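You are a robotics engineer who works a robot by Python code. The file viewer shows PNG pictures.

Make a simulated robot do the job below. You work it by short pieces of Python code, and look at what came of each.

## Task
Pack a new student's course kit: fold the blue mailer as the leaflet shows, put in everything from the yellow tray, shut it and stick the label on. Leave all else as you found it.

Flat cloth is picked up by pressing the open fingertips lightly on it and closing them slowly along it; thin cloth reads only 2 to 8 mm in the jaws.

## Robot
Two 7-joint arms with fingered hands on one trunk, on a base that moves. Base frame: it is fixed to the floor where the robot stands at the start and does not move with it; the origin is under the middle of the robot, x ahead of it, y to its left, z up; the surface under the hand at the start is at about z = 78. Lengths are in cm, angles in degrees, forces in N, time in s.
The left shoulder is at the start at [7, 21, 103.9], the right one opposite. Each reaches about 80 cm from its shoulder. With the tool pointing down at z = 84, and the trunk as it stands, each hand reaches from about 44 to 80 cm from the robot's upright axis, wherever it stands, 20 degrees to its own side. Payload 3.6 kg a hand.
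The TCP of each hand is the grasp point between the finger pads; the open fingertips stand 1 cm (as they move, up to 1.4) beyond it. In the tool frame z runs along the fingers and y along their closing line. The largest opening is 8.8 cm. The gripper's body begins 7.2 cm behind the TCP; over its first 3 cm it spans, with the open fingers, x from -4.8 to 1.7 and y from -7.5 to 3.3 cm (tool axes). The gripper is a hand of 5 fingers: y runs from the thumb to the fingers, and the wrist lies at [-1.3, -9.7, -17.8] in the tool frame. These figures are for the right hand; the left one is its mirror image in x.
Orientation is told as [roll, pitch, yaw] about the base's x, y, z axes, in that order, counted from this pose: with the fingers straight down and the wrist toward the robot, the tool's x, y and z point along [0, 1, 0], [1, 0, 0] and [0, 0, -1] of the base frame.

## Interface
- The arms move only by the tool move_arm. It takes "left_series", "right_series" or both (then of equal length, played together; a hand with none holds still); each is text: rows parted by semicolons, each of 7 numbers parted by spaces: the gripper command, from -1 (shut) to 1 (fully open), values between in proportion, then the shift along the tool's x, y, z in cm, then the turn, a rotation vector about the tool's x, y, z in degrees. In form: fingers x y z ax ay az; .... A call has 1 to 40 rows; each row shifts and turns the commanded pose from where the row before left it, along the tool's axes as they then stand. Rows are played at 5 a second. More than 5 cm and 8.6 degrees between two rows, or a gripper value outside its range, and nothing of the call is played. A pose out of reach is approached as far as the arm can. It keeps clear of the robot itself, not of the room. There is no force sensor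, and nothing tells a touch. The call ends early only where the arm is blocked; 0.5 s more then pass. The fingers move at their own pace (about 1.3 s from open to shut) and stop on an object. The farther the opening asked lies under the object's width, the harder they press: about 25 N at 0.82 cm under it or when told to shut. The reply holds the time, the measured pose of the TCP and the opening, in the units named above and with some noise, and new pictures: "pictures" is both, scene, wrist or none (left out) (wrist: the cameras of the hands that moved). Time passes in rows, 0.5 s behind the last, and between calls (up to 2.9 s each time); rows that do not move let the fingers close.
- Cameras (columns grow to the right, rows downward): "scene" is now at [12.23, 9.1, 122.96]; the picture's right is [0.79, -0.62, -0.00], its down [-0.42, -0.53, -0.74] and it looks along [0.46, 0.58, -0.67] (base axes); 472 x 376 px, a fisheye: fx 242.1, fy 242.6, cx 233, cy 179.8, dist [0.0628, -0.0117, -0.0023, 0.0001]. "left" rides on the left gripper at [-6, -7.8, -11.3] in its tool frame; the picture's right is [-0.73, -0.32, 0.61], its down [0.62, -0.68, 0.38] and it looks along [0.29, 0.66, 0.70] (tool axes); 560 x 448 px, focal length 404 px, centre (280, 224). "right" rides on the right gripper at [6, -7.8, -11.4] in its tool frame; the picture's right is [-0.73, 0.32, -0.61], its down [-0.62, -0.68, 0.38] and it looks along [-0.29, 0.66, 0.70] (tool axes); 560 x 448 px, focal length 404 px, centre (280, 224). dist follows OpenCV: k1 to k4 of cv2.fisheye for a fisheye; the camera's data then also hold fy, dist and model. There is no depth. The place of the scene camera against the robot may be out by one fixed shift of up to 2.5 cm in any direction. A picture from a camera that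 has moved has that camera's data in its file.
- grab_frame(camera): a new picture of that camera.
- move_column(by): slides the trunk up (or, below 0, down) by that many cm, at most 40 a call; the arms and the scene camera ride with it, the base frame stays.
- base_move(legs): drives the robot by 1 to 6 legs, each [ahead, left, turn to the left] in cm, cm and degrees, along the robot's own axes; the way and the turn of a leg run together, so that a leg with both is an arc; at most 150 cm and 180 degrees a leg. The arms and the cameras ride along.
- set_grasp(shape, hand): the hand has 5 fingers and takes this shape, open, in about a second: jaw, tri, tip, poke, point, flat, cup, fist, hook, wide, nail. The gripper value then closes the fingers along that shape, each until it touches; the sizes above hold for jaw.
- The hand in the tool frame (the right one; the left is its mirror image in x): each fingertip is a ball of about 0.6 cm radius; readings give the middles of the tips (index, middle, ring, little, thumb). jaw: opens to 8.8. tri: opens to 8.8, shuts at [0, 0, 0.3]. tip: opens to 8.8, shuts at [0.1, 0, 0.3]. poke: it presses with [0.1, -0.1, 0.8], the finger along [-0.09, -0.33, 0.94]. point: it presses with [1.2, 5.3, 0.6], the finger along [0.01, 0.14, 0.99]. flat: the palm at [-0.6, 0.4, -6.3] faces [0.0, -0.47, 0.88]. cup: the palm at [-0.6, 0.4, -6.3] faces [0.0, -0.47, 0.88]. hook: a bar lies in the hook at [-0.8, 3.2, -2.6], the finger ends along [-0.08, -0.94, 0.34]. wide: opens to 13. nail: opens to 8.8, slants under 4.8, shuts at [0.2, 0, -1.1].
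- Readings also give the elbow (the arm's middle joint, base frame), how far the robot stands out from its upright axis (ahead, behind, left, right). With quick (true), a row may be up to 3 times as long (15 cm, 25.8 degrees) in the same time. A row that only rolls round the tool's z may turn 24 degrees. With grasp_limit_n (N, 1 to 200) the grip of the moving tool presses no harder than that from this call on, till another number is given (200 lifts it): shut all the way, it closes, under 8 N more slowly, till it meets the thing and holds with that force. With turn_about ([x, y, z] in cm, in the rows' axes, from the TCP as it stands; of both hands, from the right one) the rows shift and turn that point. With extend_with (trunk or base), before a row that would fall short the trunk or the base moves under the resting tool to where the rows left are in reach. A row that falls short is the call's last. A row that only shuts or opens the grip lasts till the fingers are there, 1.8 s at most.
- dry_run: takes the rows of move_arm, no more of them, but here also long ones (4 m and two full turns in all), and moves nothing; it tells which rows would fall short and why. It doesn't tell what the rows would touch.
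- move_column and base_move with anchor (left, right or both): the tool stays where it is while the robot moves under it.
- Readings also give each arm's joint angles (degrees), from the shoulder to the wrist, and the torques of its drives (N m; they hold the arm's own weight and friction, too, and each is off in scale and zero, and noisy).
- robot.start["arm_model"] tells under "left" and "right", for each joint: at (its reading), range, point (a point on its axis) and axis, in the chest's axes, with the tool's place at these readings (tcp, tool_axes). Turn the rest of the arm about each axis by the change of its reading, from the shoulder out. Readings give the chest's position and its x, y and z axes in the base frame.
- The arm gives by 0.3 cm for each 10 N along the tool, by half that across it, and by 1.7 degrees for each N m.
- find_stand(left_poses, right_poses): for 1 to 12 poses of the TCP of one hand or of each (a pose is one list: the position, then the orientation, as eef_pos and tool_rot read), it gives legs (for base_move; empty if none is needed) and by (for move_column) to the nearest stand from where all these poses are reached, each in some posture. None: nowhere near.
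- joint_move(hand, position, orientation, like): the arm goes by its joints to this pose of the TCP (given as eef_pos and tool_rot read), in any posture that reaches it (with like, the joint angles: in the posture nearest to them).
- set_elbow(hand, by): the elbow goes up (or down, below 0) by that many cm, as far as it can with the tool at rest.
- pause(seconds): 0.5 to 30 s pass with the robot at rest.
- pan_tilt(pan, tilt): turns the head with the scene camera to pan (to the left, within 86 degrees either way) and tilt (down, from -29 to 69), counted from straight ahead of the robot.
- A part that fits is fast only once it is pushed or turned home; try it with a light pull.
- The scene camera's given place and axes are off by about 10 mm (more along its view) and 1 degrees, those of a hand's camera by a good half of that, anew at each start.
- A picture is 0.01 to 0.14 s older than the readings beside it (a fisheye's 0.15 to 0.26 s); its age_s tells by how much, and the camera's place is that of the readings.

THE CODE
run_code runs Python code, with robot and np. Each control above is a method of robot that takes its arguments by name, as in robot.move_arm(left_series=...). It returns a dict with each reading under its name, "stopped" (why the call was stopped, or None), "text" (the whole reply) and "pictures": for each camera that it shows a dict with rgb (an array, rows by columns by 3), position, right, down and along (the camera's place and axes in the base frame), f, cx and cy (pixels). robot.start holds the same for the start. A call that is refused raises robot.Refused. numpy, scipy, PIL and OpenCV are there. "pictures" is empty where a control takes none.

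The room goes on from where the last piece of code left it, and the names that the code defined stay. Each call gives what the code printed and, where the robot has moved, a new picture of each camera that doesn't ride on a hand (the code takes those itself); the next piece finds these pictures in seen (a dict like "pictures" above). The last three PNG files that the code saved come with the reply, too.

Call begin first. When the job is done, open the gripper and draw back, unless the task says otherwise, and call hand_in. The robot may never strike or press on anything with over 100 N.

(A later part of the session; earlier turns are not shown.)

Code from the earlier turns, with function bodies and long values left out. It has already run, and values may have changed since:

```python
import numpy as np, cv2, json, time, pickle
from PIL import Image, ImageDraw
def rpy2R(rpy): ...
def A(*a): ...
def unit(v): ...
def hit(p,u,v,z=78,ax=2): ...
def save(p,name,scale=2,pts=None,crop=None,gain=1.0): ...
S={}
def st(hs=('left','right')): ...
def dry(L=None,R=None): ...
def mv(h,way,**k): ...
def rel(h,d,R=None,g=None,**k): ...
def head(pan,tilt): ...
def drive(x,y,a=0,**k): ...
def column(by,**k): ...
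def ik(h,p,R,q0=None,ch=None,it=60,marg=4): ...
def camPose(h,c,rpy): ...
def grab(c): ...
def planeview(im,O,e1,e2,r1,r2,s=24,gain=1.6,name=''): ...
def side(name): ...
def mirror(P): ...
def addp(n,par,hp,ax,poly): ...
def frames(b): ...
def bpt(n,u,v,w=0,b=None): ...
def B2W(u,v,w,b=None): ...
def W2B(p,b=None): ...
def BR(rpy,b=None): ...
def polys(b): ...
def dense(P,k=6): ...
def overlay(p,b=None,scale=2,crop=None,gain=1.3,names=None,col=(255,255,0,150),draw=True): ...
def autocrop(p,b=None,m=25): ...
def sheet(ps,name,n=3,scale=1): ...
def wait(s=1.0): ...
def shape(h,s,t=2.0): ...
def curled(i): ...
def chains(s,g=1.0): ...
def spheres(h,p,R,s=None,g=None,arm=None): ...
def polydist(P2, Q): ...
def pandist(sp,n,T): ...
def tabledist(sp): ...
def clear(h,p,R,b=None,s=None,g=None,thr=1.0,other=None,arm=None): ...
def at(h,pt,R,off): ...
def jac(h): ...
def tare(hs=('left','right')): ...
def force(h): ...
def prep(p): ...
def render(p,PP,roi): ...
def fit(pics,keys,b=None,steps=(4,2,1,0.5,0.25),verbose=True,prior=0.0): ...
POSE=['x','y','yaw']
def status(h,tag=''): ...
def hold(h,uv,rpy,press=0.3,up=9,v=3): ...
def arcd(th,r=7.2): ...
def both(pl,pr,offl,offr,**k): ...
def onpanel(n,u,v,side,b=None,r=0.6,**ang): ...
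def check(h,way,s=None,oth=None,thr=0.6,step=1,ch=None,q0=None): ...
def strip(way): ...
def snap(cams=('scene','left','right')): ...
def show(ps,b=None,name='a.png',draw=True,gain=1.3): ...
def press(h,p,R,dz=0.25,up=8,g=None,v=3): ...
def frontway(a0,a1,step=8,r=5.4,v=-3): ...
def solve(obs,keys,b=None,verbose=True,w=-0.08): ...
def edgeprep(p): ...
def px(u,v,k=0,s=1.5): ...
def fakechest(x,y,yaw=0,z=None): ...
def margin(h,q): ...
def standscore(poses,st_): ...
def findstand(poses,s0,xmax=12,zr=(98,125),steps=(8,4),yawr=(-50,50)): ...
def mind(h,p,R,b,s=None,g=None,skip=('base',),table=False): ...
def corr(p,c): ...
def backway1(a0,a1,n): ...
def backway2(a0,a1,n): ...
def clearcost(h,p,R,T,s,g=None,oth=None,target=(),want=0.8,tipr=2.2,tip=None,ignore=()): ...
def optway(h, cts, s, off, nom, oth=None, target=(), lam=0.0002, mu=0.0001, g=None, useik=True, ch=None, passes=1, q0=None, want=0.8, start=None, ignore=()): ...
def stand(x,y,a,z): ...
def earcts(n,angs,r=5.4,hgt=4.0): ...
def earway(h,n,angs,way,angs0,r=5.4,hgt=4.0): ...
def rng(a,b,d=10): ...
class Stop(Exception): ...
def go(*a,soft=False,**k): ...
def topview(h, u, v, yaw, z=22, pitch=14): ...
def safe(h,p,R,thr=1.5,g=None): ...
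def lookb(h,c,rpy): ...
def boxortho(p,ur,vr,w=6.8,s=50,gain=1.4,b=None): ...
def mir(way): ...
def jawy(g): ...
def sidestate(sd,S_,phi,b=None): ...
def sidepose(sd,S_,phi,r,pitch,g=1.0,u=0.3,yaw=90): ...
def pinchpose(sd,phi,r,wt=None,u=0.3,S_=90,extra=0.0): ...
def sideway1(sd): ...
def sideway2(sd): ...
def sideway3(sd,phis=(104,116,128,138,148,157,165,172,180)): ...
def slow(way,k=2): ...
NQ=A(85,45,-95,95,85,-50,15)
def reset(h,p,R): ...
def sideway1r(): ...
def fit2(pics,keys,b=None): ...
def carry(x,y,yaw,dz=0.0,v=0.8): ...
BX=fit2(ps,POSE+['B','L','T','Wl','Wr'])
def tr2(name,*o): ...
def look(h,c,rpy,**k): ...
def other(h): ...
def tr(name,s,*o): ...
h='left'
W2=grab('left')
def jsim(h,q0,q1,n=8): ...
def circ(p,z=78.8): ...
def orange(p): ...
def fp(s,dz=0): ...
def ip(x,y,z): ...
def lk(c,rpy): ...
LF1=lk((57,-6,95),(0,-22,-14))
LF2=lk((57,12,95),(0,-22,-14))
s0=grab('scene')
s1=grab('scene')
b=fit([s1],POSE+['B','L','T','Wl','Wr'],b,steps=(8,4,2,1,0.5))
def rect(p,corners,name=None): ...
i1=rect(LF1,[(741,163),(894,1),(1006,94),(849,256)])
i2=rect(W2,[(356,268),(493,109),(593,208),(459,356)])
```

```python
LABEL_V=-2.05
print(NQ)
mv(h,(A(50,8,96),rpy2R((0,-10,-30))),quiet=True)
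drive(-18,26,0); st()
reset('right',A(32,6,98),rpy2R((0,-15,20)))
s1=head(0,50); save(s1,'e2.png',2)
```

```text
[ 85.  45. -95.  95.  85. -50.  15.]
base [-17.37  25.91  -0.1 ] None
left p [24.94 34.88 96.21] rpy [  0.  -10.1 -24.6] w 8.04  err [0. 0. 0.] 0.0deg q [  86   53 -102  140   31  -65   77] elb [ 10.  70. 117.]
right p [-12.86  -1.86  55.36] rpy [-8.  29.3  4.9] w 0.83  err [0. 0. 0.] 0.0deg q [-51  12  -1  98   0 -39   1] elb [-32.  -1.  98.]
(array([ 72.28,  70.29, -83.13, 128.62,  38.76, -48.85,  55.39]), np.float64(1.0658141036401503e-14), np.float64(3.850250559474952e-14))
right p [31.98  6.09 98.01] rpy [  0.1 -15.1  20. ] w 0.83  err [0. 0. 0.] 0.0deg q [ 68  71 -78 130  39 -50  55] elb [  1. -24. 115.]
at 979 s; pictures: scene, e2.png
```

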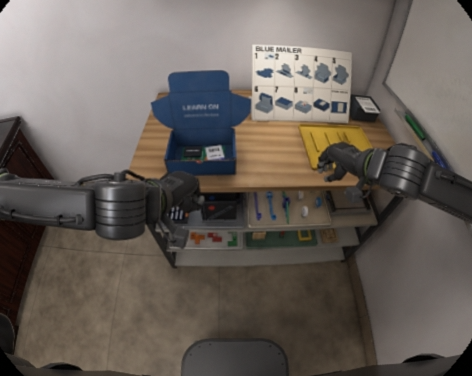

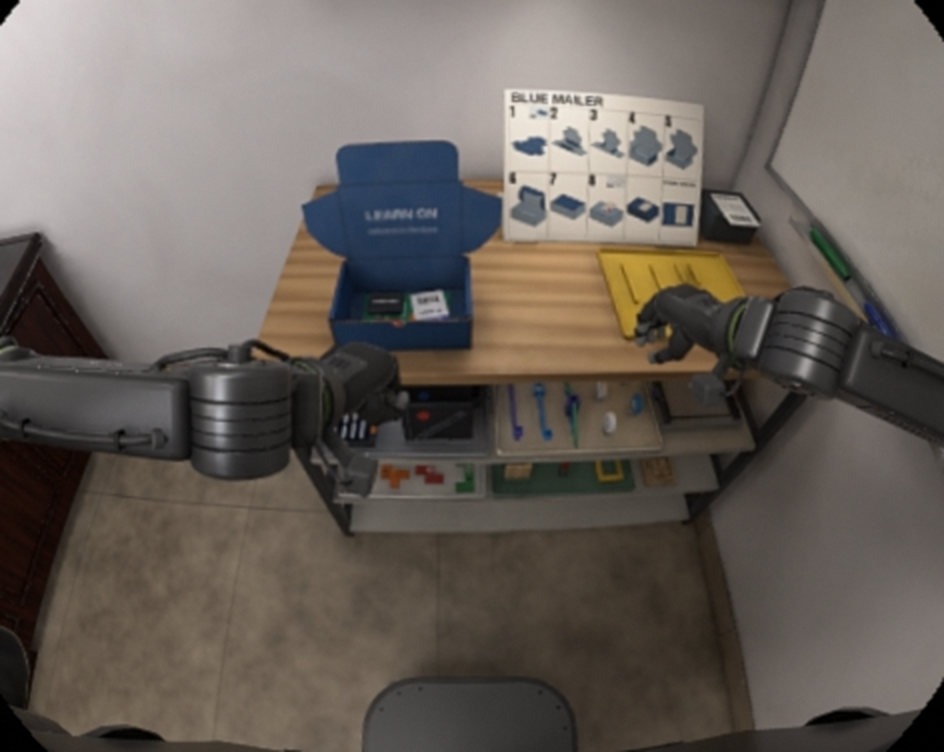

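```python
open('lib13.py','w').write('''
def SG(h): return 1 if h=='left' else -1
def st_(**a):
    bb=dict(BX)
    if 'W' in a: a['Wl']=a['Wr']=a.pop('W')
    bb.update(a); return bb
def wingframe(h,bb):
    R,t=frames(bb)['Wl' if h=='left' else 'Wr']; return R[:,0],R[:,1]*SG(h),R[:,2]
def wingpt(h,s,d,w,bb): return bpt('Wl' if h=='left' else 'Wr',14.42+s,SG(h)*(9.7+d),w,bb)
def Ryz(y,z): y=unit(y); z=unit(z-y*(y@z)); return np.array([np.cross(y,z),y,z]).T
def wingpinch(h,W,g,Wh=None,s=9.3,d=4.7,back=0.0,tilt=0.0):
    # hand turned as for wing angle Wh; finger tips on the outer face
    Wh=W if Wh is None else Wh; bb=st_(W=W); es,ed,ei=wingframe(h,st_(W=Wh))
    R=Ryz(-ei,-ed*np.cos(np.radians(tilt))-es*np.sin(np.radians(tilt)))
    if Wh==W: p=wingpt(h,s,d+back,-0.08,bb)-R@A(0,0,0.3)
    else: p=wingpt(h,s,d,-0.68,bb)-R@A(0,jawy(g),0.3)
    return (p,R,g,bb)
def tuckpinch(h,T,g,Th=None,v=0.0,d=5.0,back=0.0,tilt=0.0):
    Th=T if Th is None else Th; bb=st_(T=T); Rp=frames(st_(T=Th))['T'][0]; ed,ev,ei=Rp.T
    R=Ryz(-ei,-ed*np.cos(np.radians(tilt))-SG(h)*ev*np.sin(np.radians(tilt)))
    if Th==T: p=bpt('T',28.45+d+back,v,-0.08,bb)-R@A(0,0,0.3)
    else: p=bpt('T',28.45+d,v,-0.68,bb)-R@A(0,jawy(g),0.3)
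    return (p,R,g,bb)
def corner(h,bb,s=10.3,d=4.0,vf=7.4,tilt=0.0,gap=0.0,fg=0.0):
    # thumb on the wing's outer face, fingers on the lid's outer face
    th=wingpt(h,s,d,-0.76-gap,bb); fi=bpt('L',14.42+s,SG(h)*vf,-0.76-fg,bb); es,ed,ei=wingframe(h,bb)
    y=unit(fi-th); half=np.linalg.norm(fi-th)/2; g=float(np.clip((half-0.6)/2.2-1,-1,1))
    z=np.cross(es,y); Rl=frames(bb)['L'][0]
    if z@Rl[:,1]*SG(h)>0: z=-z
    R=Ryz(y,z*np.cos(np.radians(tilt))-es*np.sin(np.radians(tilt)))
    return (th-R@A(0,-jawy(g),0.2),R,g,bb)
''')
exec(open('lib13.py').read())
print('cabinet',hit(s1,105/2,370/2,0),hit(s1,0,640/2,0),[hit(s1,40/2,235/2,z) for z in (70,80,90)])
BX.update(L=0.2,B=85.5,T=5,Wl=4,Wr=4)
for tilt in (0,20):
    Ps={'left':[wingpinch('left',4,0,back=3,tilt=tilt),wingpinch('left',30,-1,tilt=tilt),wingpinch('left',55,-1,tilt=tilt),wingpinch('left',97,-0.5,55,tilt=tilt),tuckpinch('left',5,-1,tilt=tilt),tuckpinch('left',55,-1,tilt=tilt),corner('left',st_(W=92),tilt=tilt),corner('left',st_(W=92,L=30),tilt=tilt),corner('left',st_(W=92,L=58),tilt=tilt)]}
    for s_ in [(2,36.4,0,112),(8,36.4,0,112),(8,36.4,0,104),(2,36.4,0,104),(8,36.4,0,120)]:
        ch=fakechest(*s_); out=[]
        for w in Ps['left']:
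            q,ep,er,pts=ik('left',w[0],w[1],NQ,ch=ch); out.append((round(margin('left',q)),round(float(ep),1),int(pts[3][1])))
        print(tilt,s_,out)
```

```text
cabinet [107.9  180.23   0.  ] [ -7.83 181.17   0.  ] [array([108.44, 167.07,  70.  ]), array([ 91.82, 145.89,  80.  ]), array([ 75.2 , 124.72,  90.  ])]
0 (2, 36.4, 0, 112) [(43, 0.0, 74), (35, 0.0, 70), (27, 0.0, 59), (25, 0.0, 57), (14, 0.0, 60), (13, 0.0, 53), (4, 0.0, 66), (9, 0.0, 69), (10, 0.0, 70)]
0 (8, 36.4, 0, 112) [(46, 0.0, 78), (23, 0.0, 71), (15, 0.0, 60), (15, 0.0, 58), (14, 0.0, 62), (4, 0.7, 49), (13, 0.0, 71), (16, 0.0, 72), (15, 0.0, 73)]
0 (8, 36.4, 0, 104) [(39, 0.0, 82), (15, 0.0, 74), (8, 0.0, 59), (7, 0.0, 55), (11, 0.0, 61), (4, 0.0, 54), (15, 0.0, 72), (19, 0.0, 74), (19, 0.0, 74)]
0 (2, 36.4, 0, 104) [(48, 0.0, 78), (29, 0.0, 73), (20, 0.0, 60), (19, 0.0, 56), (10, 0.0, 58), (4, 0.0, 59), (7, 0.0, 68), (13, 0.0, 71), (13, 0.0, 72)]
0 (8, 36.4, 0, 120) [(40, 0.0, 73), (34, 0.0, 69), (23, 0.0, 56), (21, 0.0, 55), (15, 0.0, 63), (20, 0.0, 55), (8, 0.0, 68), (11, 0.0, 70), (10, 0.0, 71)]
20 (2, 36.4, 0, 112) [(51, 0.0, 80), (32, 0.0, 78), (10, 0.0, 62), (11, 0.0, 54), (22, 0.0, 66), (18, 0.0, 69), (10, 0.0, 69), (25, 0.0, 74), (30, 0.0, 73)]
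20 (8, 36.4, 0, 112) [(41, 0.0, 84), (18, 0.0, 80), (10, 0.0, 56), (10, 0.0, 53), (20, 0.0, 69), (10, 0.0, 68), (18, 0.0, 74), (32, 0.0, 77), (36, 0.0, 76)]
20 (8, 36.4, 0, 104) [(37, 0.0, 85), (14, 0.0, 83), (4, 1.1, 81), (4, 1.9, 80), (18, 0.0, 68), (4, 0.0, 69), (18, 0.0, 75), (33, 0.0, 79), (31, 0.0, 79)]
20 (2, 36.4, 0, 104) [(49, 0.0, 81), (28, 0.0, 80), (4, 0.4, 78), (4, 1.1, 77), (18, 0.0, 65), (11, 0.0, 70), (10, 0.0, 71), (25, 0.0, 75), (33, 0.0, 76)]
20 (8, 36.4, 0, 120) [(49, 0.0, 81), (26, 0.0, 77), (20, 0.0, 63), (19, 0.0, 58), (21, 0.0, 70), (21, 0.0, 68), (17, 0.0, 72), (29, 0.0, 75), (30, 0.0, 73)]
at 979 s; pictures: none, as the robot has not moved
```

```python
go(L=(A(30,48,98),rpy2R((0,-15,-30))),R=(A(30,4,98),rpy2R((0,-15,30))),quiet=True)
drive(4.5,35,1.5); column(116-S['chest position'][2])
shape('left','jaw',0); shape('right','jaw',0)
head(0,42)
def sidelook(h): 
    return (B2W(-2,SG(h)*23,17),BR((0,-25,-SG(h)*62)),0.0)
for hh in ('left','right'): print(hh,clear(hh,*sidelook(hh)[:2],None,'jaw',1.0,3))
go(L=sidelook('left'),R=sidelook('right'),grasp_limit_n=200); wait(0.5)
ps=snap()
b=fit(ps,POSE+['B','L','T','Wl','Wr','F'])
show(ps,b,'e3.png')
```

```text
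base [ 4.66 34.69  1.8 ] None
chest [-8.14, 34.2, 115.82] None
left {}
right {}
left p [54.09 59.23 95.32] rpy [  0.3 -25.1 -60.5] w 4.28  err [ 0.07 -0.06  0.12] 0.3deg q [ 82  75 -96 105 142 -33 -69] elb [ 20.  85. 114.]
right p [55.41 13.45 95.2 ] rpy [ -0.1 -25.   63.7] w 4.37  err [0.02 0.14 0.  ] 0.1deg q [ 64  75 -75 105 133 -36 -63] elb [ 23. -15. 112.]
fit 20208 {'x': 56.32, 'y': 36.42, 'yaw': 1.1, 'z': 78.2, 'F': 94.0, 'B': 85.5, 'L': 0.2, 'T': 5.0, 'Fl': 90.5, 'Bl': 89.0, 'Wl': 5.0, 'Sl': 90.0, 'Pl': 90.0, 'Il': 90.0, 'Fr': 90.0, 'Br': 91.0, 'Wr': 2.0, 'Sr': 90.0, 'Pr': 90.0, 'Ir': 90.0}
at 989 s; pictures: scene, e3.png
```

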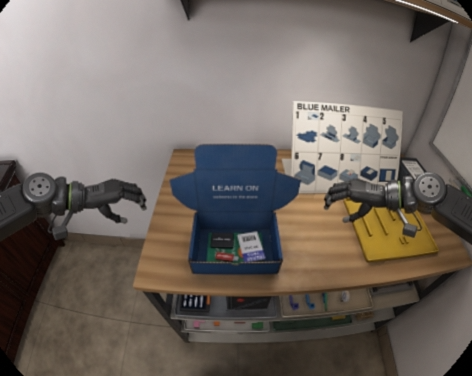

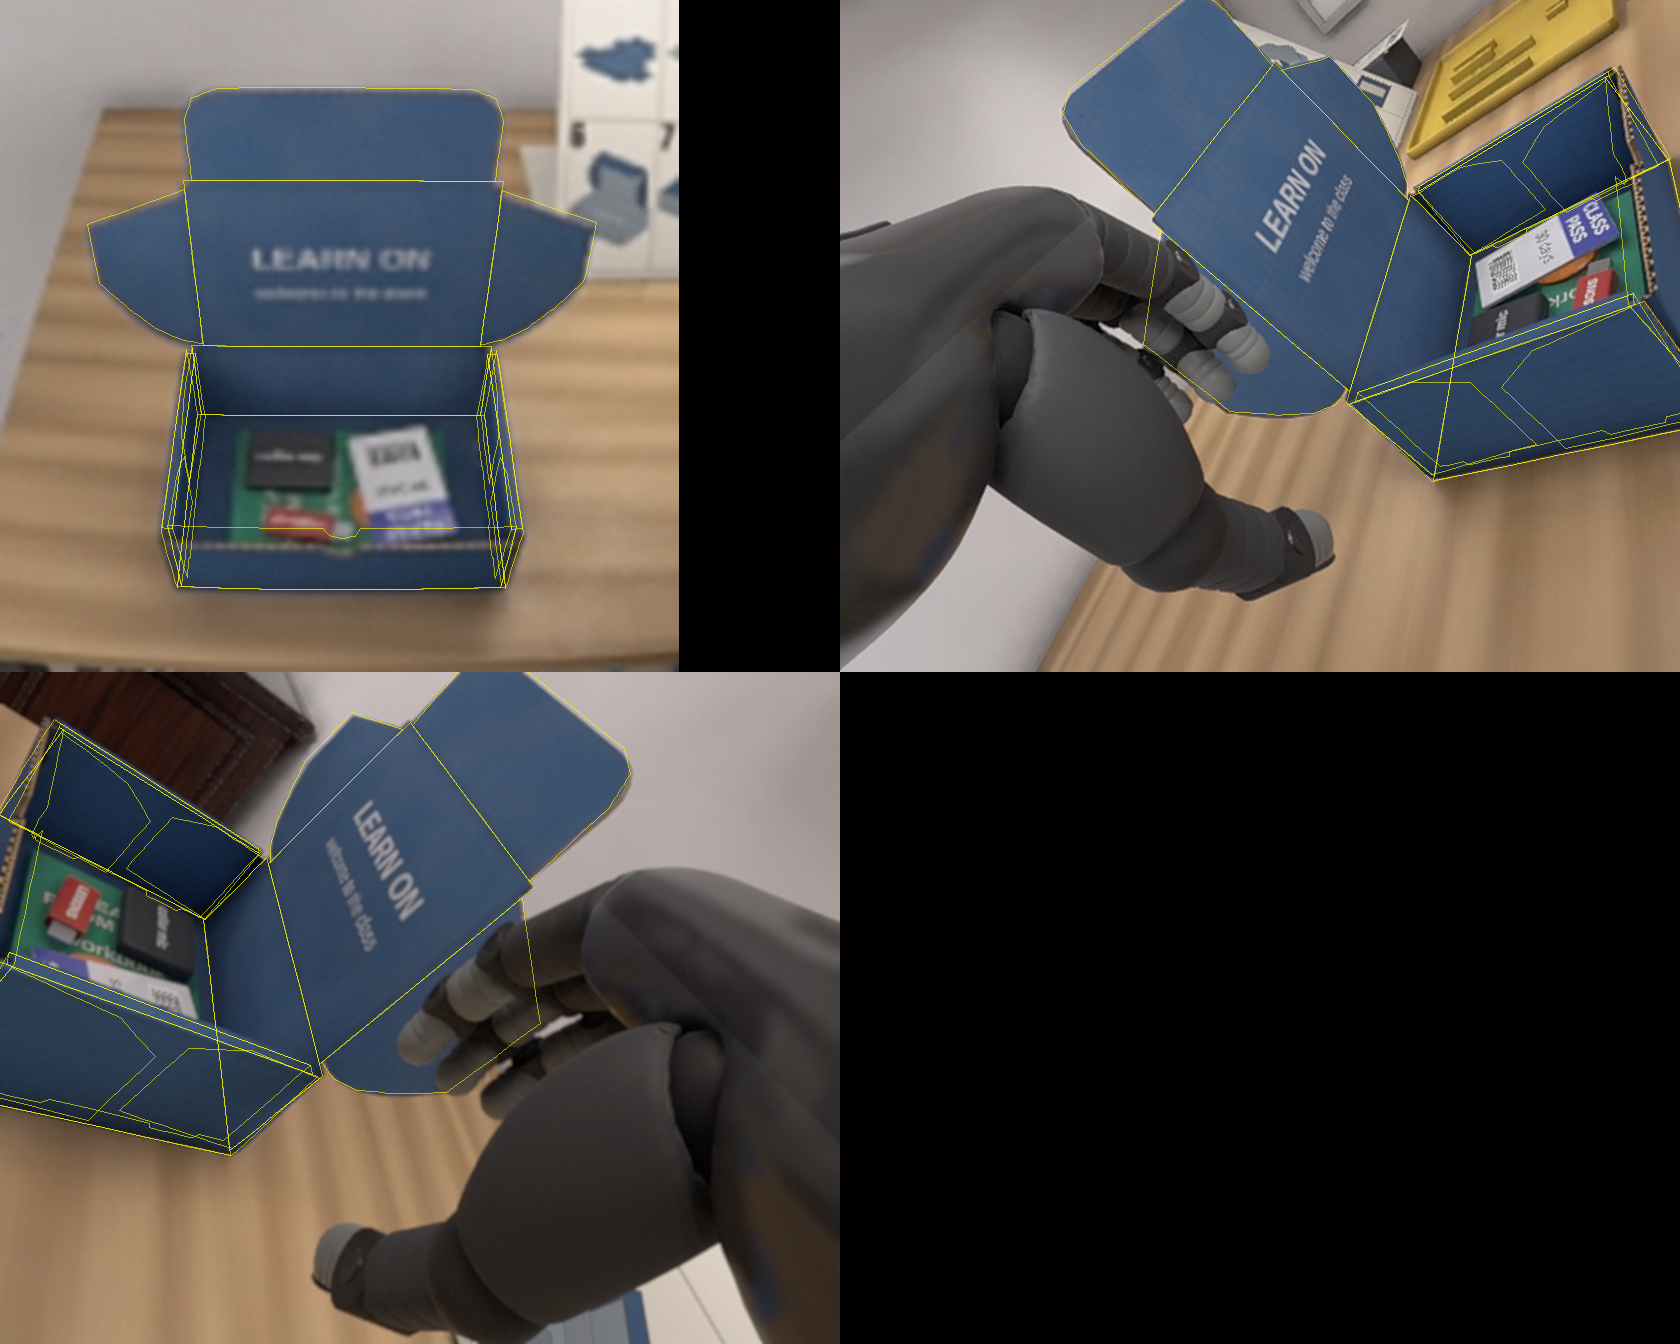

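```python
b['F']=85.5; BX.update(b); BX.update(Wl=4.5,Wr=3)
TL=8
def wp(h,W,g,Wh=None,**k): return wingpinch(h,W,g,Wh,tilt=TL,**k)
W0={'left':4.5,'right':3}
appr={hh:[wp(hh,W0[hh],-0.3,back=6),wp(hh,W0[hh],-0.3,back=0)] for hh in W0}
fold={hh:[wp(hh,W,-1) for W in (12,20,28,36,44,52)] for hh in W0}
fold2={hh:[wp(hh,W,g,Wh,d=d) for W,g,Wh,d in ((53,-0.7,52,4.7),(62,-0.6,55,4.7),(72,-0.5,57,4.6),(82,-0.45,59,4.5),(90,-0.4,60,4.4),(98,-0.4,60,4.4))] for hh in W0}
for hh in W0:
    oo='right' if hh=='left' else 'left'
    check(hh,appr[hh]+fold[hh][-1:]+fold2[hh],'jaw',spheres(oo,*fold2[oo][-1][:2],'jaw',-0.4),thr=0.5,step=2)
r=dry(L=strip(appr['left']+fold['left']+fold2['left']),R=strip(appr['right']+fold['right']+fold2['right']))
go(L=strip(appr['left'][:1]),R=strip(appr['right'][:1]),v=2,quiet=True)
go(L=strip(appr['left'][1:]),R=strip(appr['right'][1:]),v=1); wait(0.5)
ps=snap(); show(ps,None,'e4.png')
```

```text
0 [63.6 57.2 94.8] ik 0.0 0.0 [ 26  42 -21  82 116 -42  18] {}
2 [60.6 49.3 95.1] ik 0.0 0.0 [  2   4 -12 120 -13 -44 101] {'Wl': 'thumb -0.2'}
4 [59.6 47.9 95.1] ik 0.0 0.0 [  1   4 -16 122 -23 -46 109] {'Wl': 'index -0.2'}
6 [59.  46.1 95.2] ik 0.0 0.0 [  1   1 -21 121 -35 -50 115] {'Wl': 'index -0.2'}
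8 [58.9 44.7 95.2] ik 0.0 0.0 [  1  -1 -23 120 -39 -51 118] {'Wl': 'index -0.2'}
0 [64.6 15.9 94.8] ik 0.0 0.0 [ 26  42 -21  83 115 -42  18] {}
2 [61.1 23.7 95.1] ik 0.0 0.0 [  2   3 -12 121 -16 -44 103] {'Wr': 'thumb -0.2'}
4 [60.1 25.  95.1] ik 0.0 0.0 [  1   3 -17 122 -26 -47 110] {'Wr': 'index -0.2'}
6 [59.4 26.9 95.2] ik 0.0 0.0 [  1   0 -22 121 -38 -51 117] {'Wr': 'index -0.2'}
8 [59.3 28.2 95.2] ik 0.0 0.0 [  1  -1 -24 120 -42 -52 119] {'Wr': 'index -0.2'}
every row is in reach
left fingertips at the last pose, as now bent (base frame): [[39.8, 65.4, 95.6], [39.5, 65.4, 94.3], [38.9, 65.5, 93.0], [37.7, 65.8, 91.9], [38.8, 59.9, 95.4]]
right fingertips at the last pose, as now bent (base frame): [[47.8, 46.2, 95.5], [47.5, 46.0, 94.1], [47.3, 45.6, 92.7], [46.5, 44.5, 91.7], [43.2, 49.5, 95.2]]
left p [64.1  51.16 94.83] rpy [-81.8   4.3   5.5] w 2.86  err [-0.05 -0.1   0.04] 0.2deg q [ 40  50 -52  87 138 -22   8] elb [ 26.  78. 101.]
right p [64.86 21.86 94.89] rpy [81.8  4.2 -1.9] w 2.93  err [ 0.02 -0.03  0.11] 0.1deg q [ 38  49 -48  87 134 -23  11] elb [ 28.  -7. 100.]
at 994 s; pictures: scene, e4.png
```

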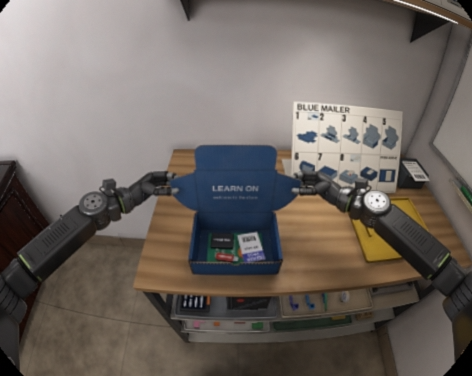

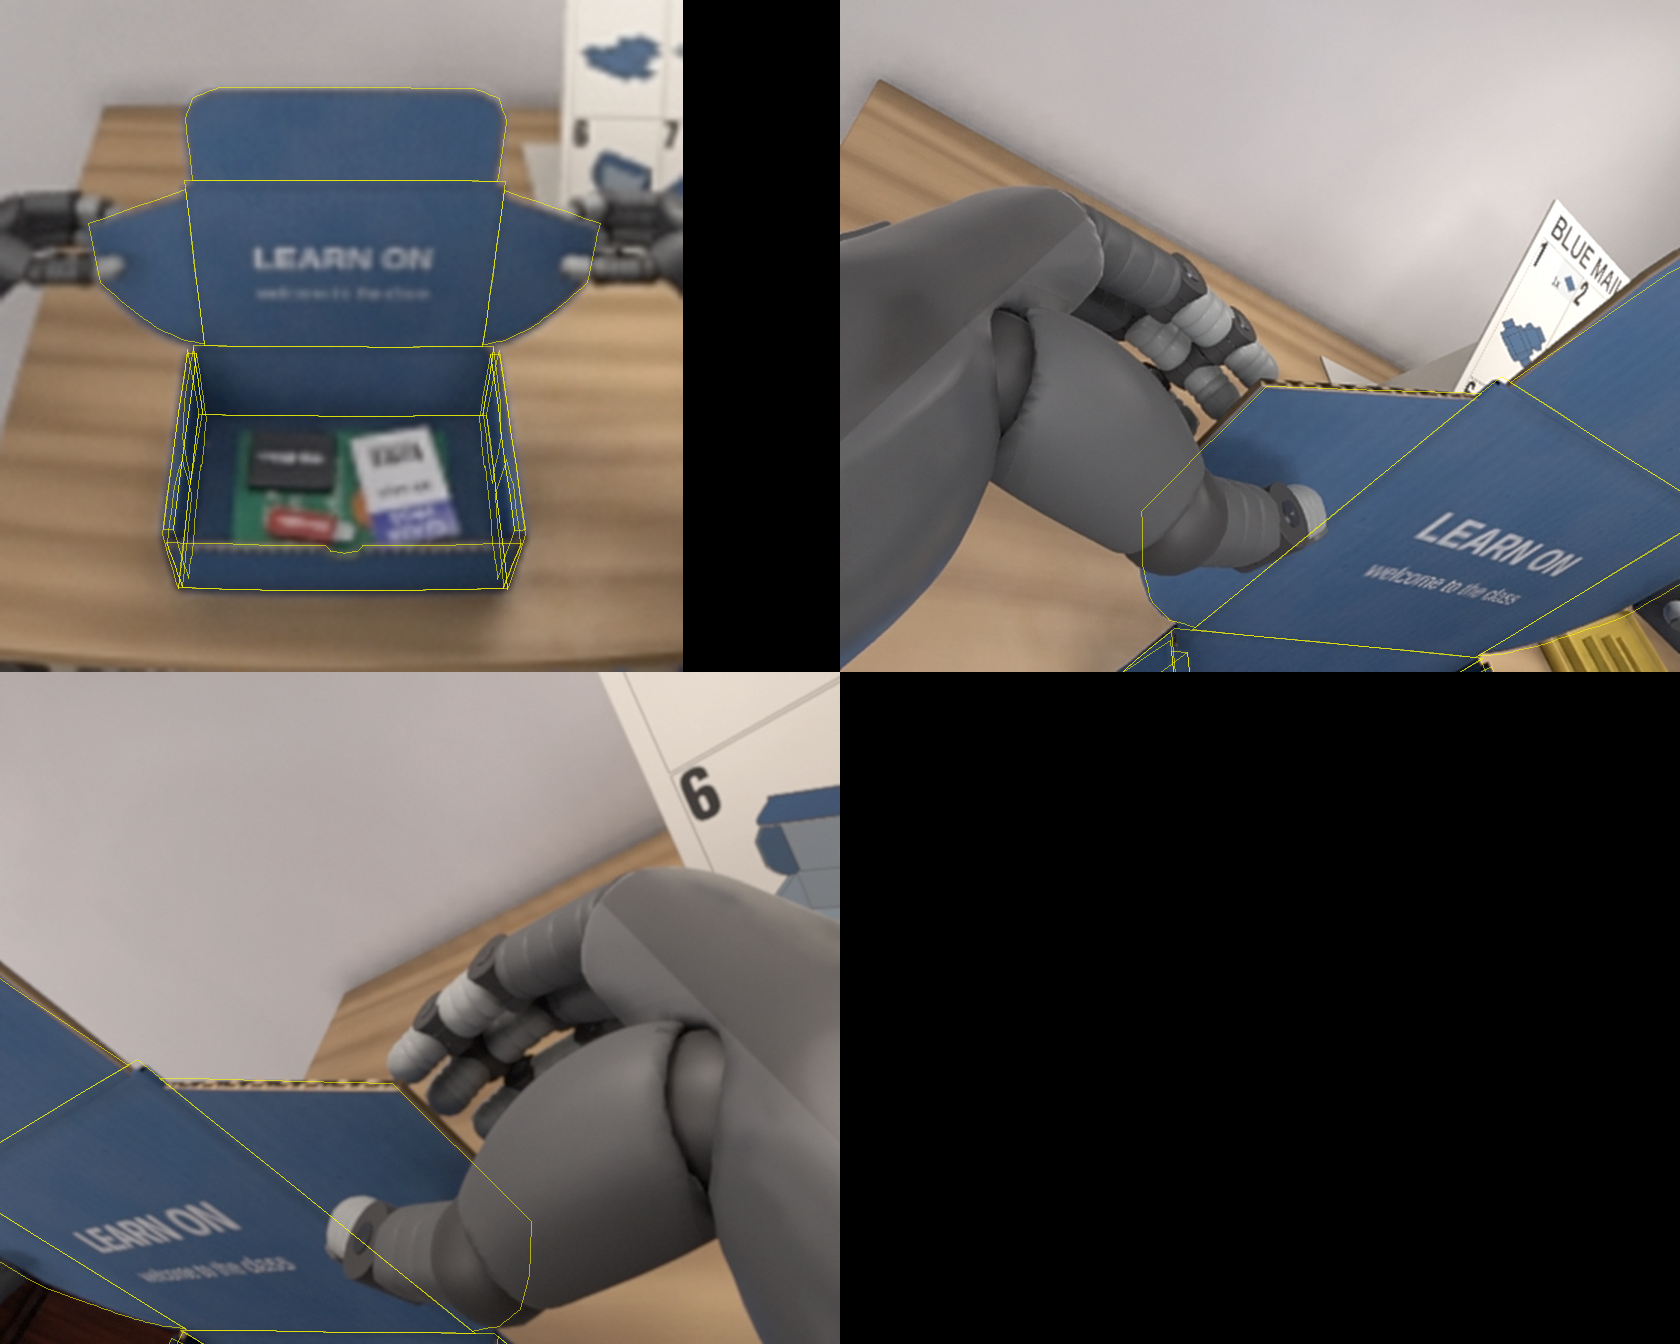

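```python
go(L=(None,None,-1),R=(None,None,-1),grasp_limit_n=10,quiet=True); wait(0.6); print(S['left_gripper_width'],S['right_gripper_width'])
tare()
go(L=strip(fold['left'][:3]),R=strip(fold['right'][:3]),v=0.6,w=3,quiet=True); status('left'); status('right'); sa=grab('scene')
go(L=strip(fold['left'][3:]),R=strip(fold['right'][3:]),v=0.6,w=3,quiet=True); status('left'); status('right')
ps=snap(); show(ps+[sa],st_(W=52),'e5.png')
```

```text
0.01 0.0
 left p [62.21 50.73 95.1 ] err [0.01 0.05 0.17] F [-6.9  8.7  4.3] idx [-0.35  0.23  0.39] th [ 0.03 -0.77  0.31]
 right p [62.71 22.14 94.83] err [-0.04 -0.25 -0.1 ] F [ -8.6 -11.7   6.4] idx [0.43 0.37 0.27] th [ 0.02 -0.75  0.19]
 left p [60.26 49.31 95.29] err [-0.36 -0.03  0.24] F [-5.8  8.4  7.6] idx [-0.51  0.15  0.25] th [ 0.03 -0.77  0.31]
 right p [61.15 23.32 95.16] err [ 0.03 -0.35  0.11] F [ -8.6 -12.2   8.6] idx [0.58 0.41 0.41] th [ 0.02 -0.75  0.19]
at 1001 s; pictures: scene, e5.png
```

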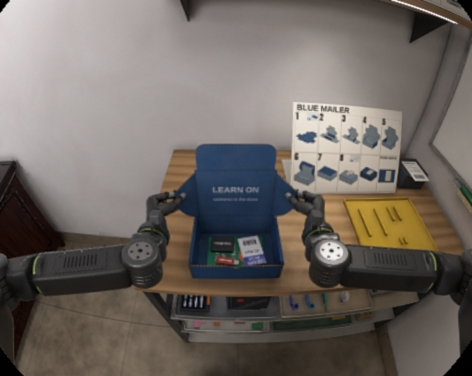

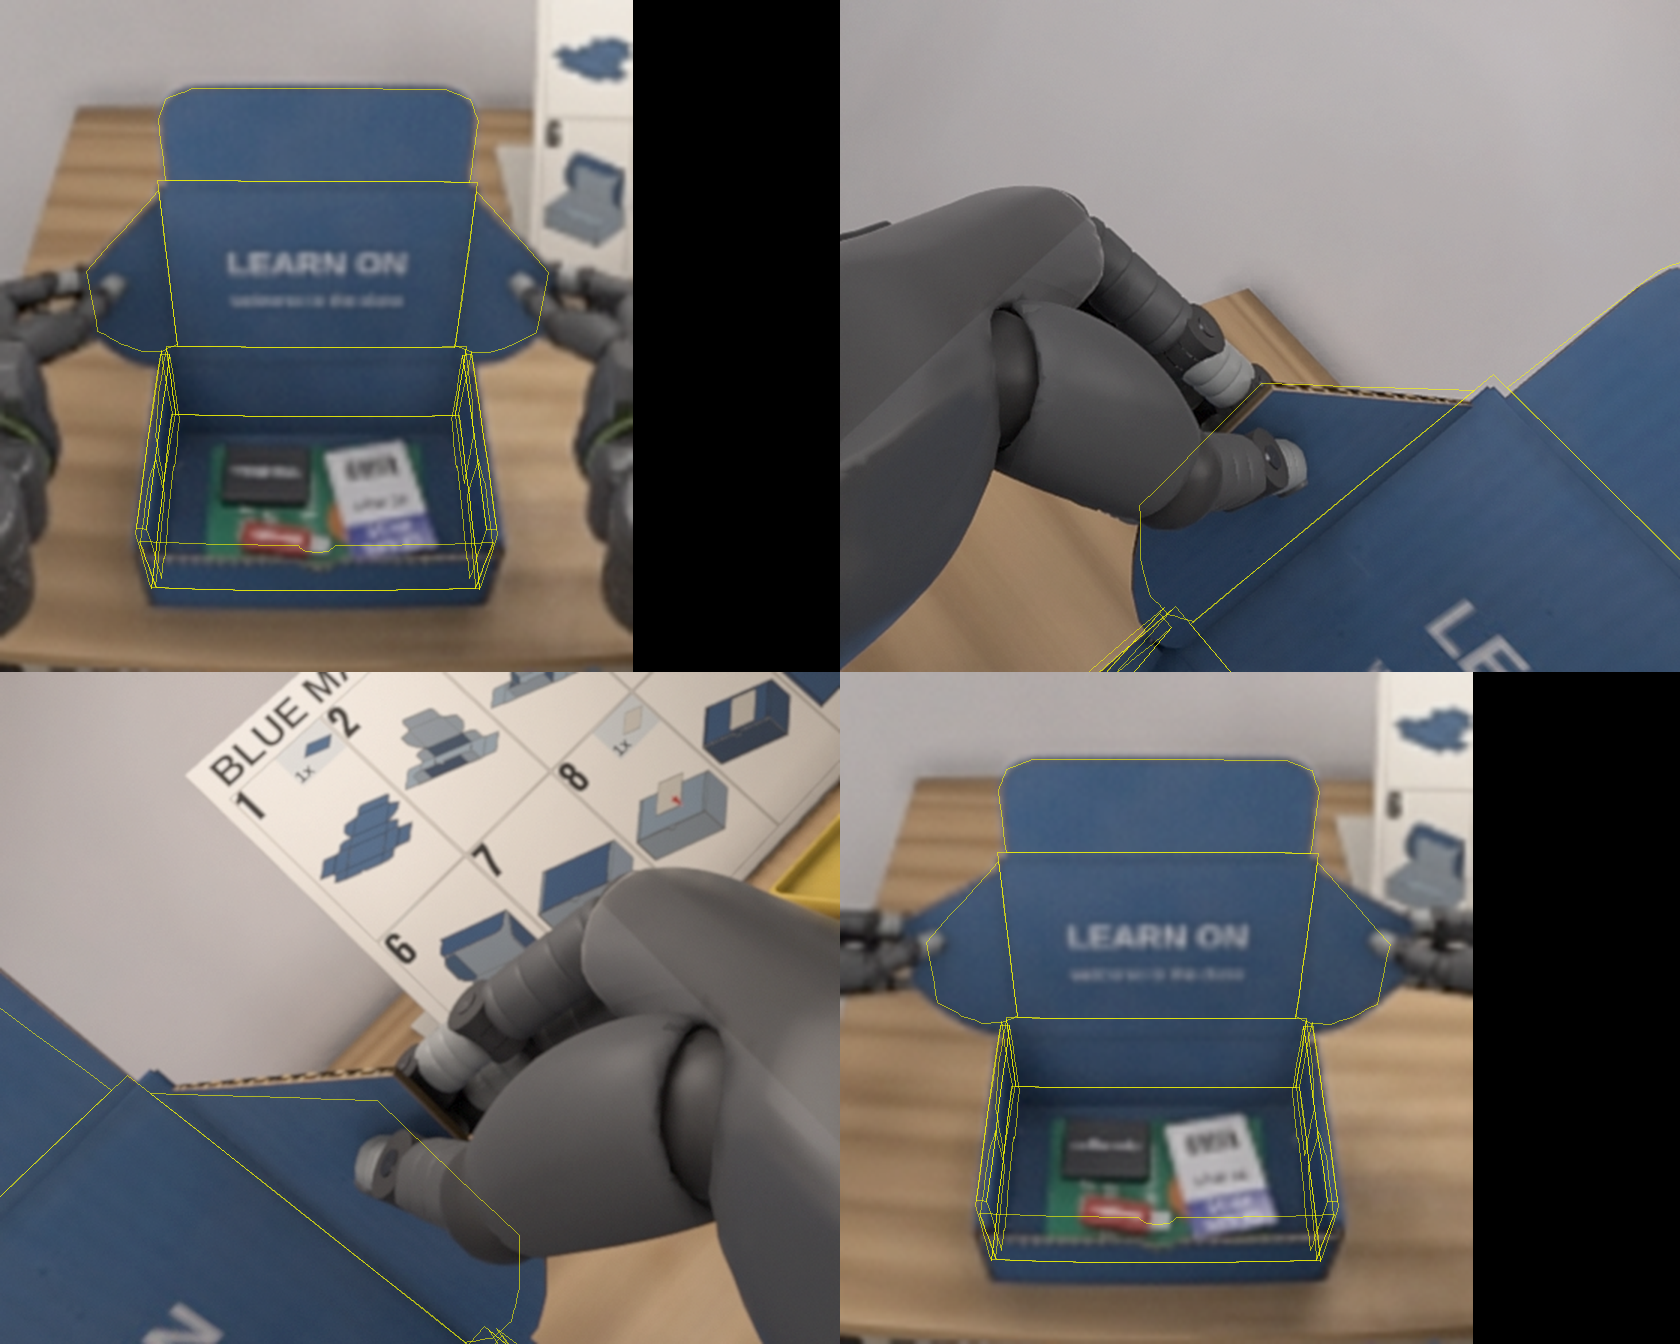

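```python
b=fit(ps,POSE+['L','Wl','Wr','B'],st_(W=52),steps=(2,1,0.5))
for W in (60,66,70):
    a=wp('left',W,-1); c=wp('right',W,-1)
    print(W,clear('left',a[0],a[1],a[3],'jaw',-1,5,spheres('right',c[0],c[1],'jaw',-1,arm=ik('right',c[0],c[1])[3]),arm=ik('left',a[0],a[1])[3]).get('other'),ik('left',a[0],a[1])[0].round())
st()
```

```text
fit 13953 {'x': 55.2, 'y': 36.04, 'yaw': 1.4, 'z': 78.2, 'F': 85.5, 'B': 85.5, 'L': -3.8, 'T': 5.0, 'Fl': 90.5, 'Bl': 89.0, 'Wl': 52.0, 'Sl': 90.0, 'Pl': 90.0, 'Il': 90.0, 'Fr': 90.0, 'Br': 91.0, 'Wr': 51.0, 'Sr': 90.0, 'Pr': 90.0, 'Ir': 90.0}
60 None [ 11.  22. -33. 119. 147.  60. -41.]
66 None [  5.   7. -26. 118. 137.  57. -51.]
70 wrist-wrist 6.5 [  4.   1. -25. 117. 131.  58. -52.]
left p [60.26 49.31 95.29] rpy [-78.8   2.7  53.2] w 0.01  err [-0.36 -0.03  0.24] 0.2deg q [ 55  50 -87 120 157  69   1] elb [ 28.  79. 104.]
right p [61.15 23.32 95.16] rpy [ 78.9   2.4 -50.9] w 0.0  err [ 0.03 -0.35  0.11] 0.4deg q [ 55  50 -87 120 156  71   1] elb [ 31.  -7. 104.]
at 1001 s; pictures: none, as the robot has not moved
```

```python
BX.update(x=b['x'],y=36.2,yaw=b['yaw'],L=-2.5)
f3={hh:[wp(hh,W,-1) for W in (58,64)] for hh in W0}
f4={hh:[wp(hh,W,g,Wh,d=d) for W,g,Wh,d in ((66,-0.85,64,4.7),(70,-0.7,64,4.7),(76,-0.6,64,4.65),(83,-0.5,64,4.6),(90,-0.45,64,4.5),(98,-0.45,64,4.4))] for hh in W0}
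r=dry(L=strip(f3['left']+f4['left']),R=strip(f3['right']+f4['right']))
if 'every row' in r['text']:
    go(L=strip(f3['left']),R=strip(f3['right']),v=0.5,w=3,quiet=True); status('left'); status('right')
    go(L=strip(f4['left'][:4]),R=strip(f4['right'][:4]),v=0.3,w=3,quiet=True); status('left'); status('right'); sa=grab('scene')
    ps=snap(); show(ps,st_(W=83),'e6.png')
```

```text
every row is in reach
left fingertips at the last pose, as now bent (base frame): [[39.0, 62.6, 95.9], [38.5, 62.6, 94.6], [38.1, 62.4, 93.2], [36.7, 62.4, 92.2], [38.8, 61.6, 95.5]]
right fingertips at the last pose, as now bent (base frame): [[45.6, 47.3, 95.7], [45.4, 47.1, 94.4], [44.8, 46.6, 93.1], [43.9, 45.7, 92.2], [44.6, 47.8, 95.3]]
 left p [59.22 48.19 95.52] err [-0.12 -0.08  0.26] F [1.8 7.7 2.7] idx [-0.51  0.15  0.25] th [ 0.03 -0.77  0.31]
 right p [60.01 24.17 95.26] err [ 0.08 -0.18 -0.  ] F [ 2.4 -9.4  4.2] idx [0.63 0.33 0.29] th [ 0.   -0.63  0.31]
 left p [58.4  45.7  95.54] err [ 0.03 -0.12  0.15] F [13.3 10.  -0.9] idx [-0.49  1.79  0.31] th [-0.04 -1.85  0.34]
 right p [58.89 26.58 95.43] err [ 0.05 -0.17  0.04] F [ 13.3 -13.   -0.7] idx [0.53 1.66 0.28] th [-0.01 -1.82  0.34]
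at 1006 s; pictures: scene, e6.png
```

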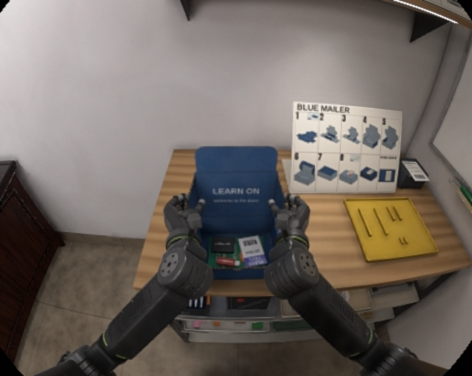

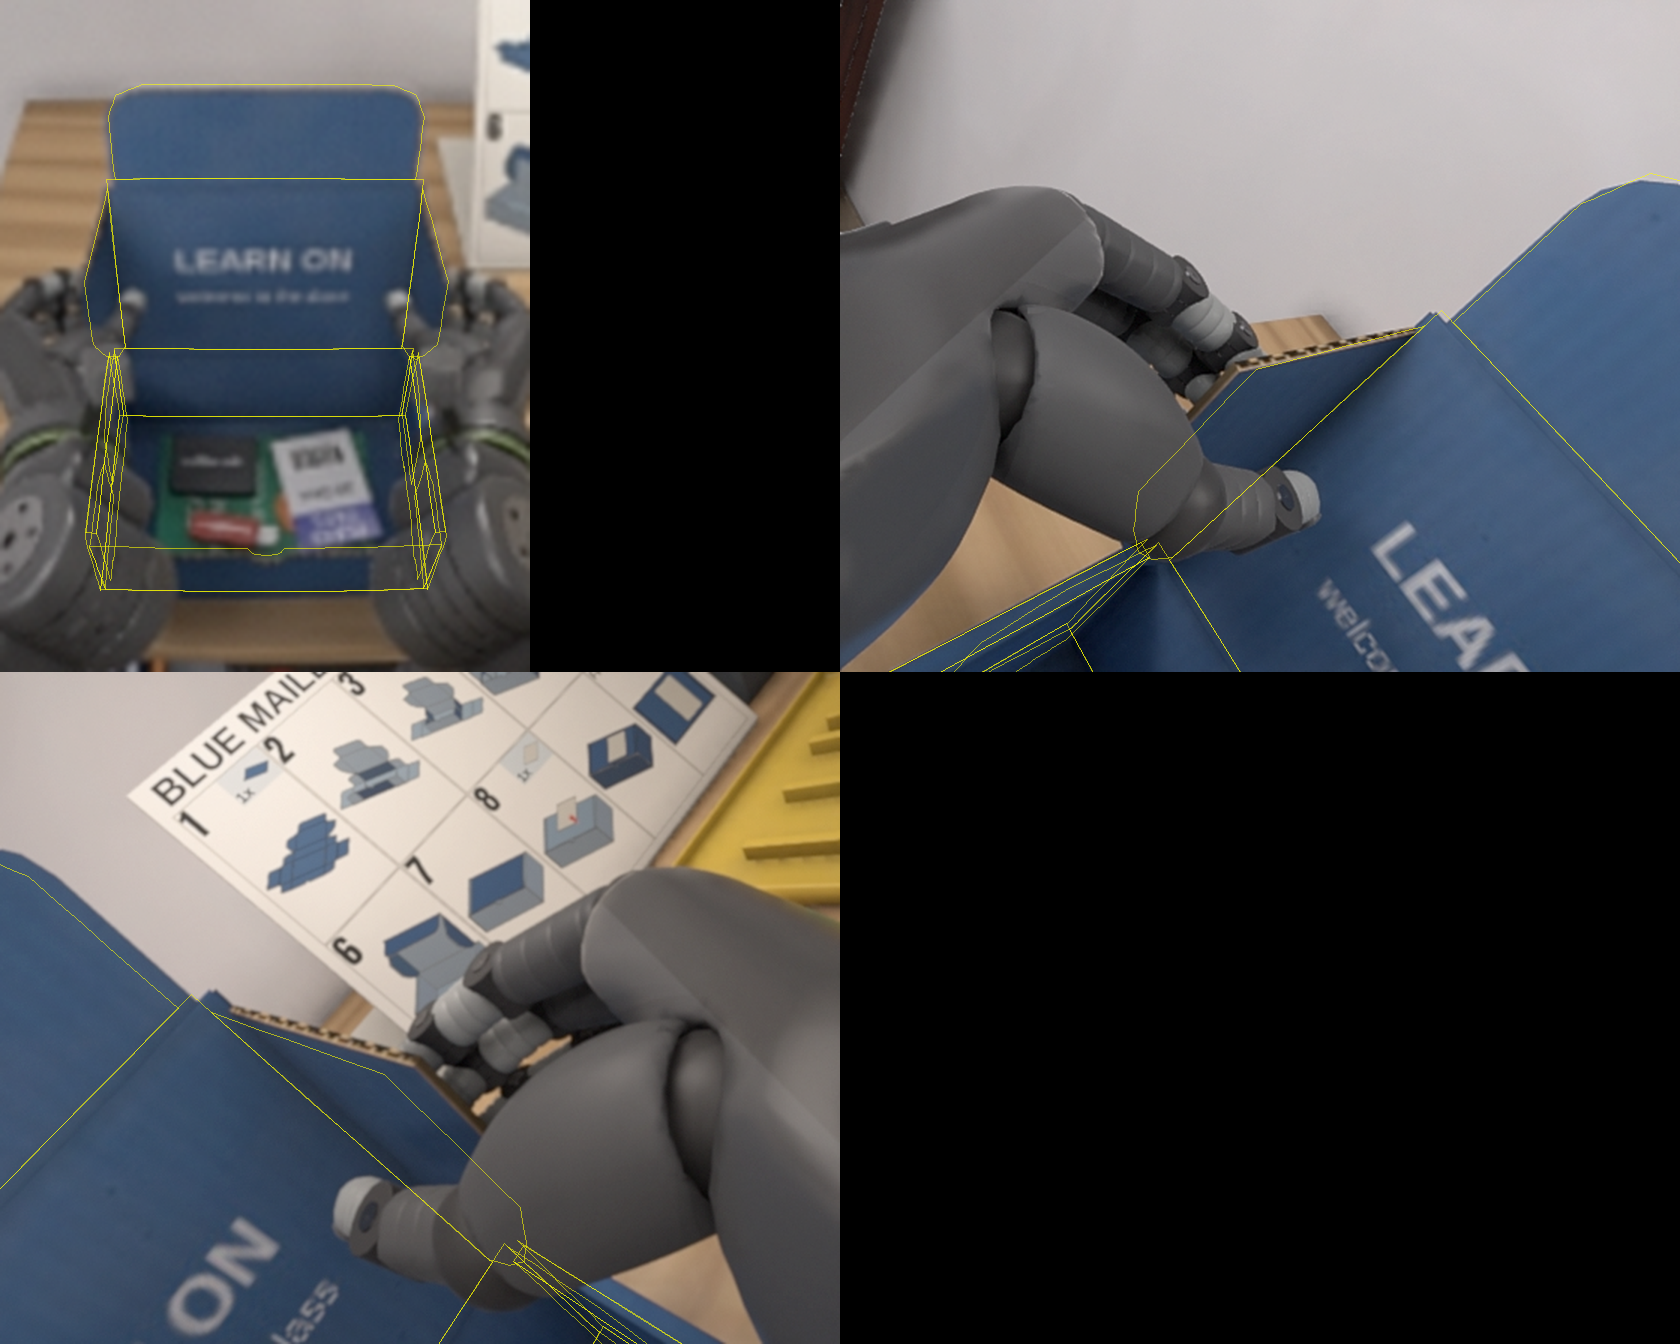

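```python
go(L=strip(f4['left'][4:]),R=strip(f4['right'][4:]),v=0.3,w=3,quiet=True); st()
pa=snap()
ba=fit(pa,POSE+['L','Wl','Wr'],st_(W=95),steps=(2,1,0.5))
bk={hh:[wp(hh,W,g,Wh,d=d) for W,g,Wh,d in ((85,-0.45,64,4.5),(72,-0.4,62,4.7),(58,-0.3,57,4.8),(50,-0.2,52,4.8))] for hh in W0}
go(L=strip(bk['left']),R=strip(bk['right']),v=0.5,w=3,quiet=True); wait(0.5)
pb_=snap()
bb_=fit(pb_,POSE+['L','Wl','Wr'],st_(W=64),steps=(2,1,0.5))
sheet([overlay(pa[1],ba,1.5),overlay(pa[2],ba,1.5),overlay(pb_[1],bb_,1.5),overlay(pb_[2],bb_,1.5)],'e7.png',2)
```

```text
left p [58.42 44.43 95.65] rpy [-75.6   3.1  65.6] w 2.36  err [ 0.04 -0.11  0.26] 0.1deg q [ 11  12 -38 121 138  70 -46] elb [19. 61. 87.]
right p [58.96 27.85 95.38] rpy [ 75.8   3.  -62.8] w 2.22  err [ 0.17 -0.17 -0.01] 0.1deg q [ 10  12 -37 121 138  70 -46] elb [20. 10. 87.]
fit 13637 {'x': 54.7, 'y': 36.2, 'yaw': 0.5, 'z': 78.2, 'F': 85.5, 'B': 85.5, 'L': -2.5, 'T': 5.0, 'Fl': 90.5, 'Bl': 89.0, 'Wl': 101.0, 'Sl': 90.0, 'Pl': 90.0, 'Il': 90.0, 'Fr': 90.0, 'Br': 91.0, 'Wr': 103.0, 'Sr': 90.0, 'Pr': 90.0, 'Ir': 90.0}
fit 16278 {'x': 54.82, 'y': 36.2, 'yaw': 1.1, 'z': 78.2, 'F': 85.5, 'B': 85.5, 'L': -2.5, 'T': 5.0, 'Fl': 90.5, 'Bl': 89.0, 'Wl': 68.0, 'Sl': 90.0, 'Pl': 90.0, 'Il': 90.0, 'Fr': 90.0, 'Br': 91.0, 'Wr': 64.0, 'Sr': 90.0, 'Pr': 90.0, 'Ir': 90.0}
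at 1011 s; pictures: scene, e7.png
```

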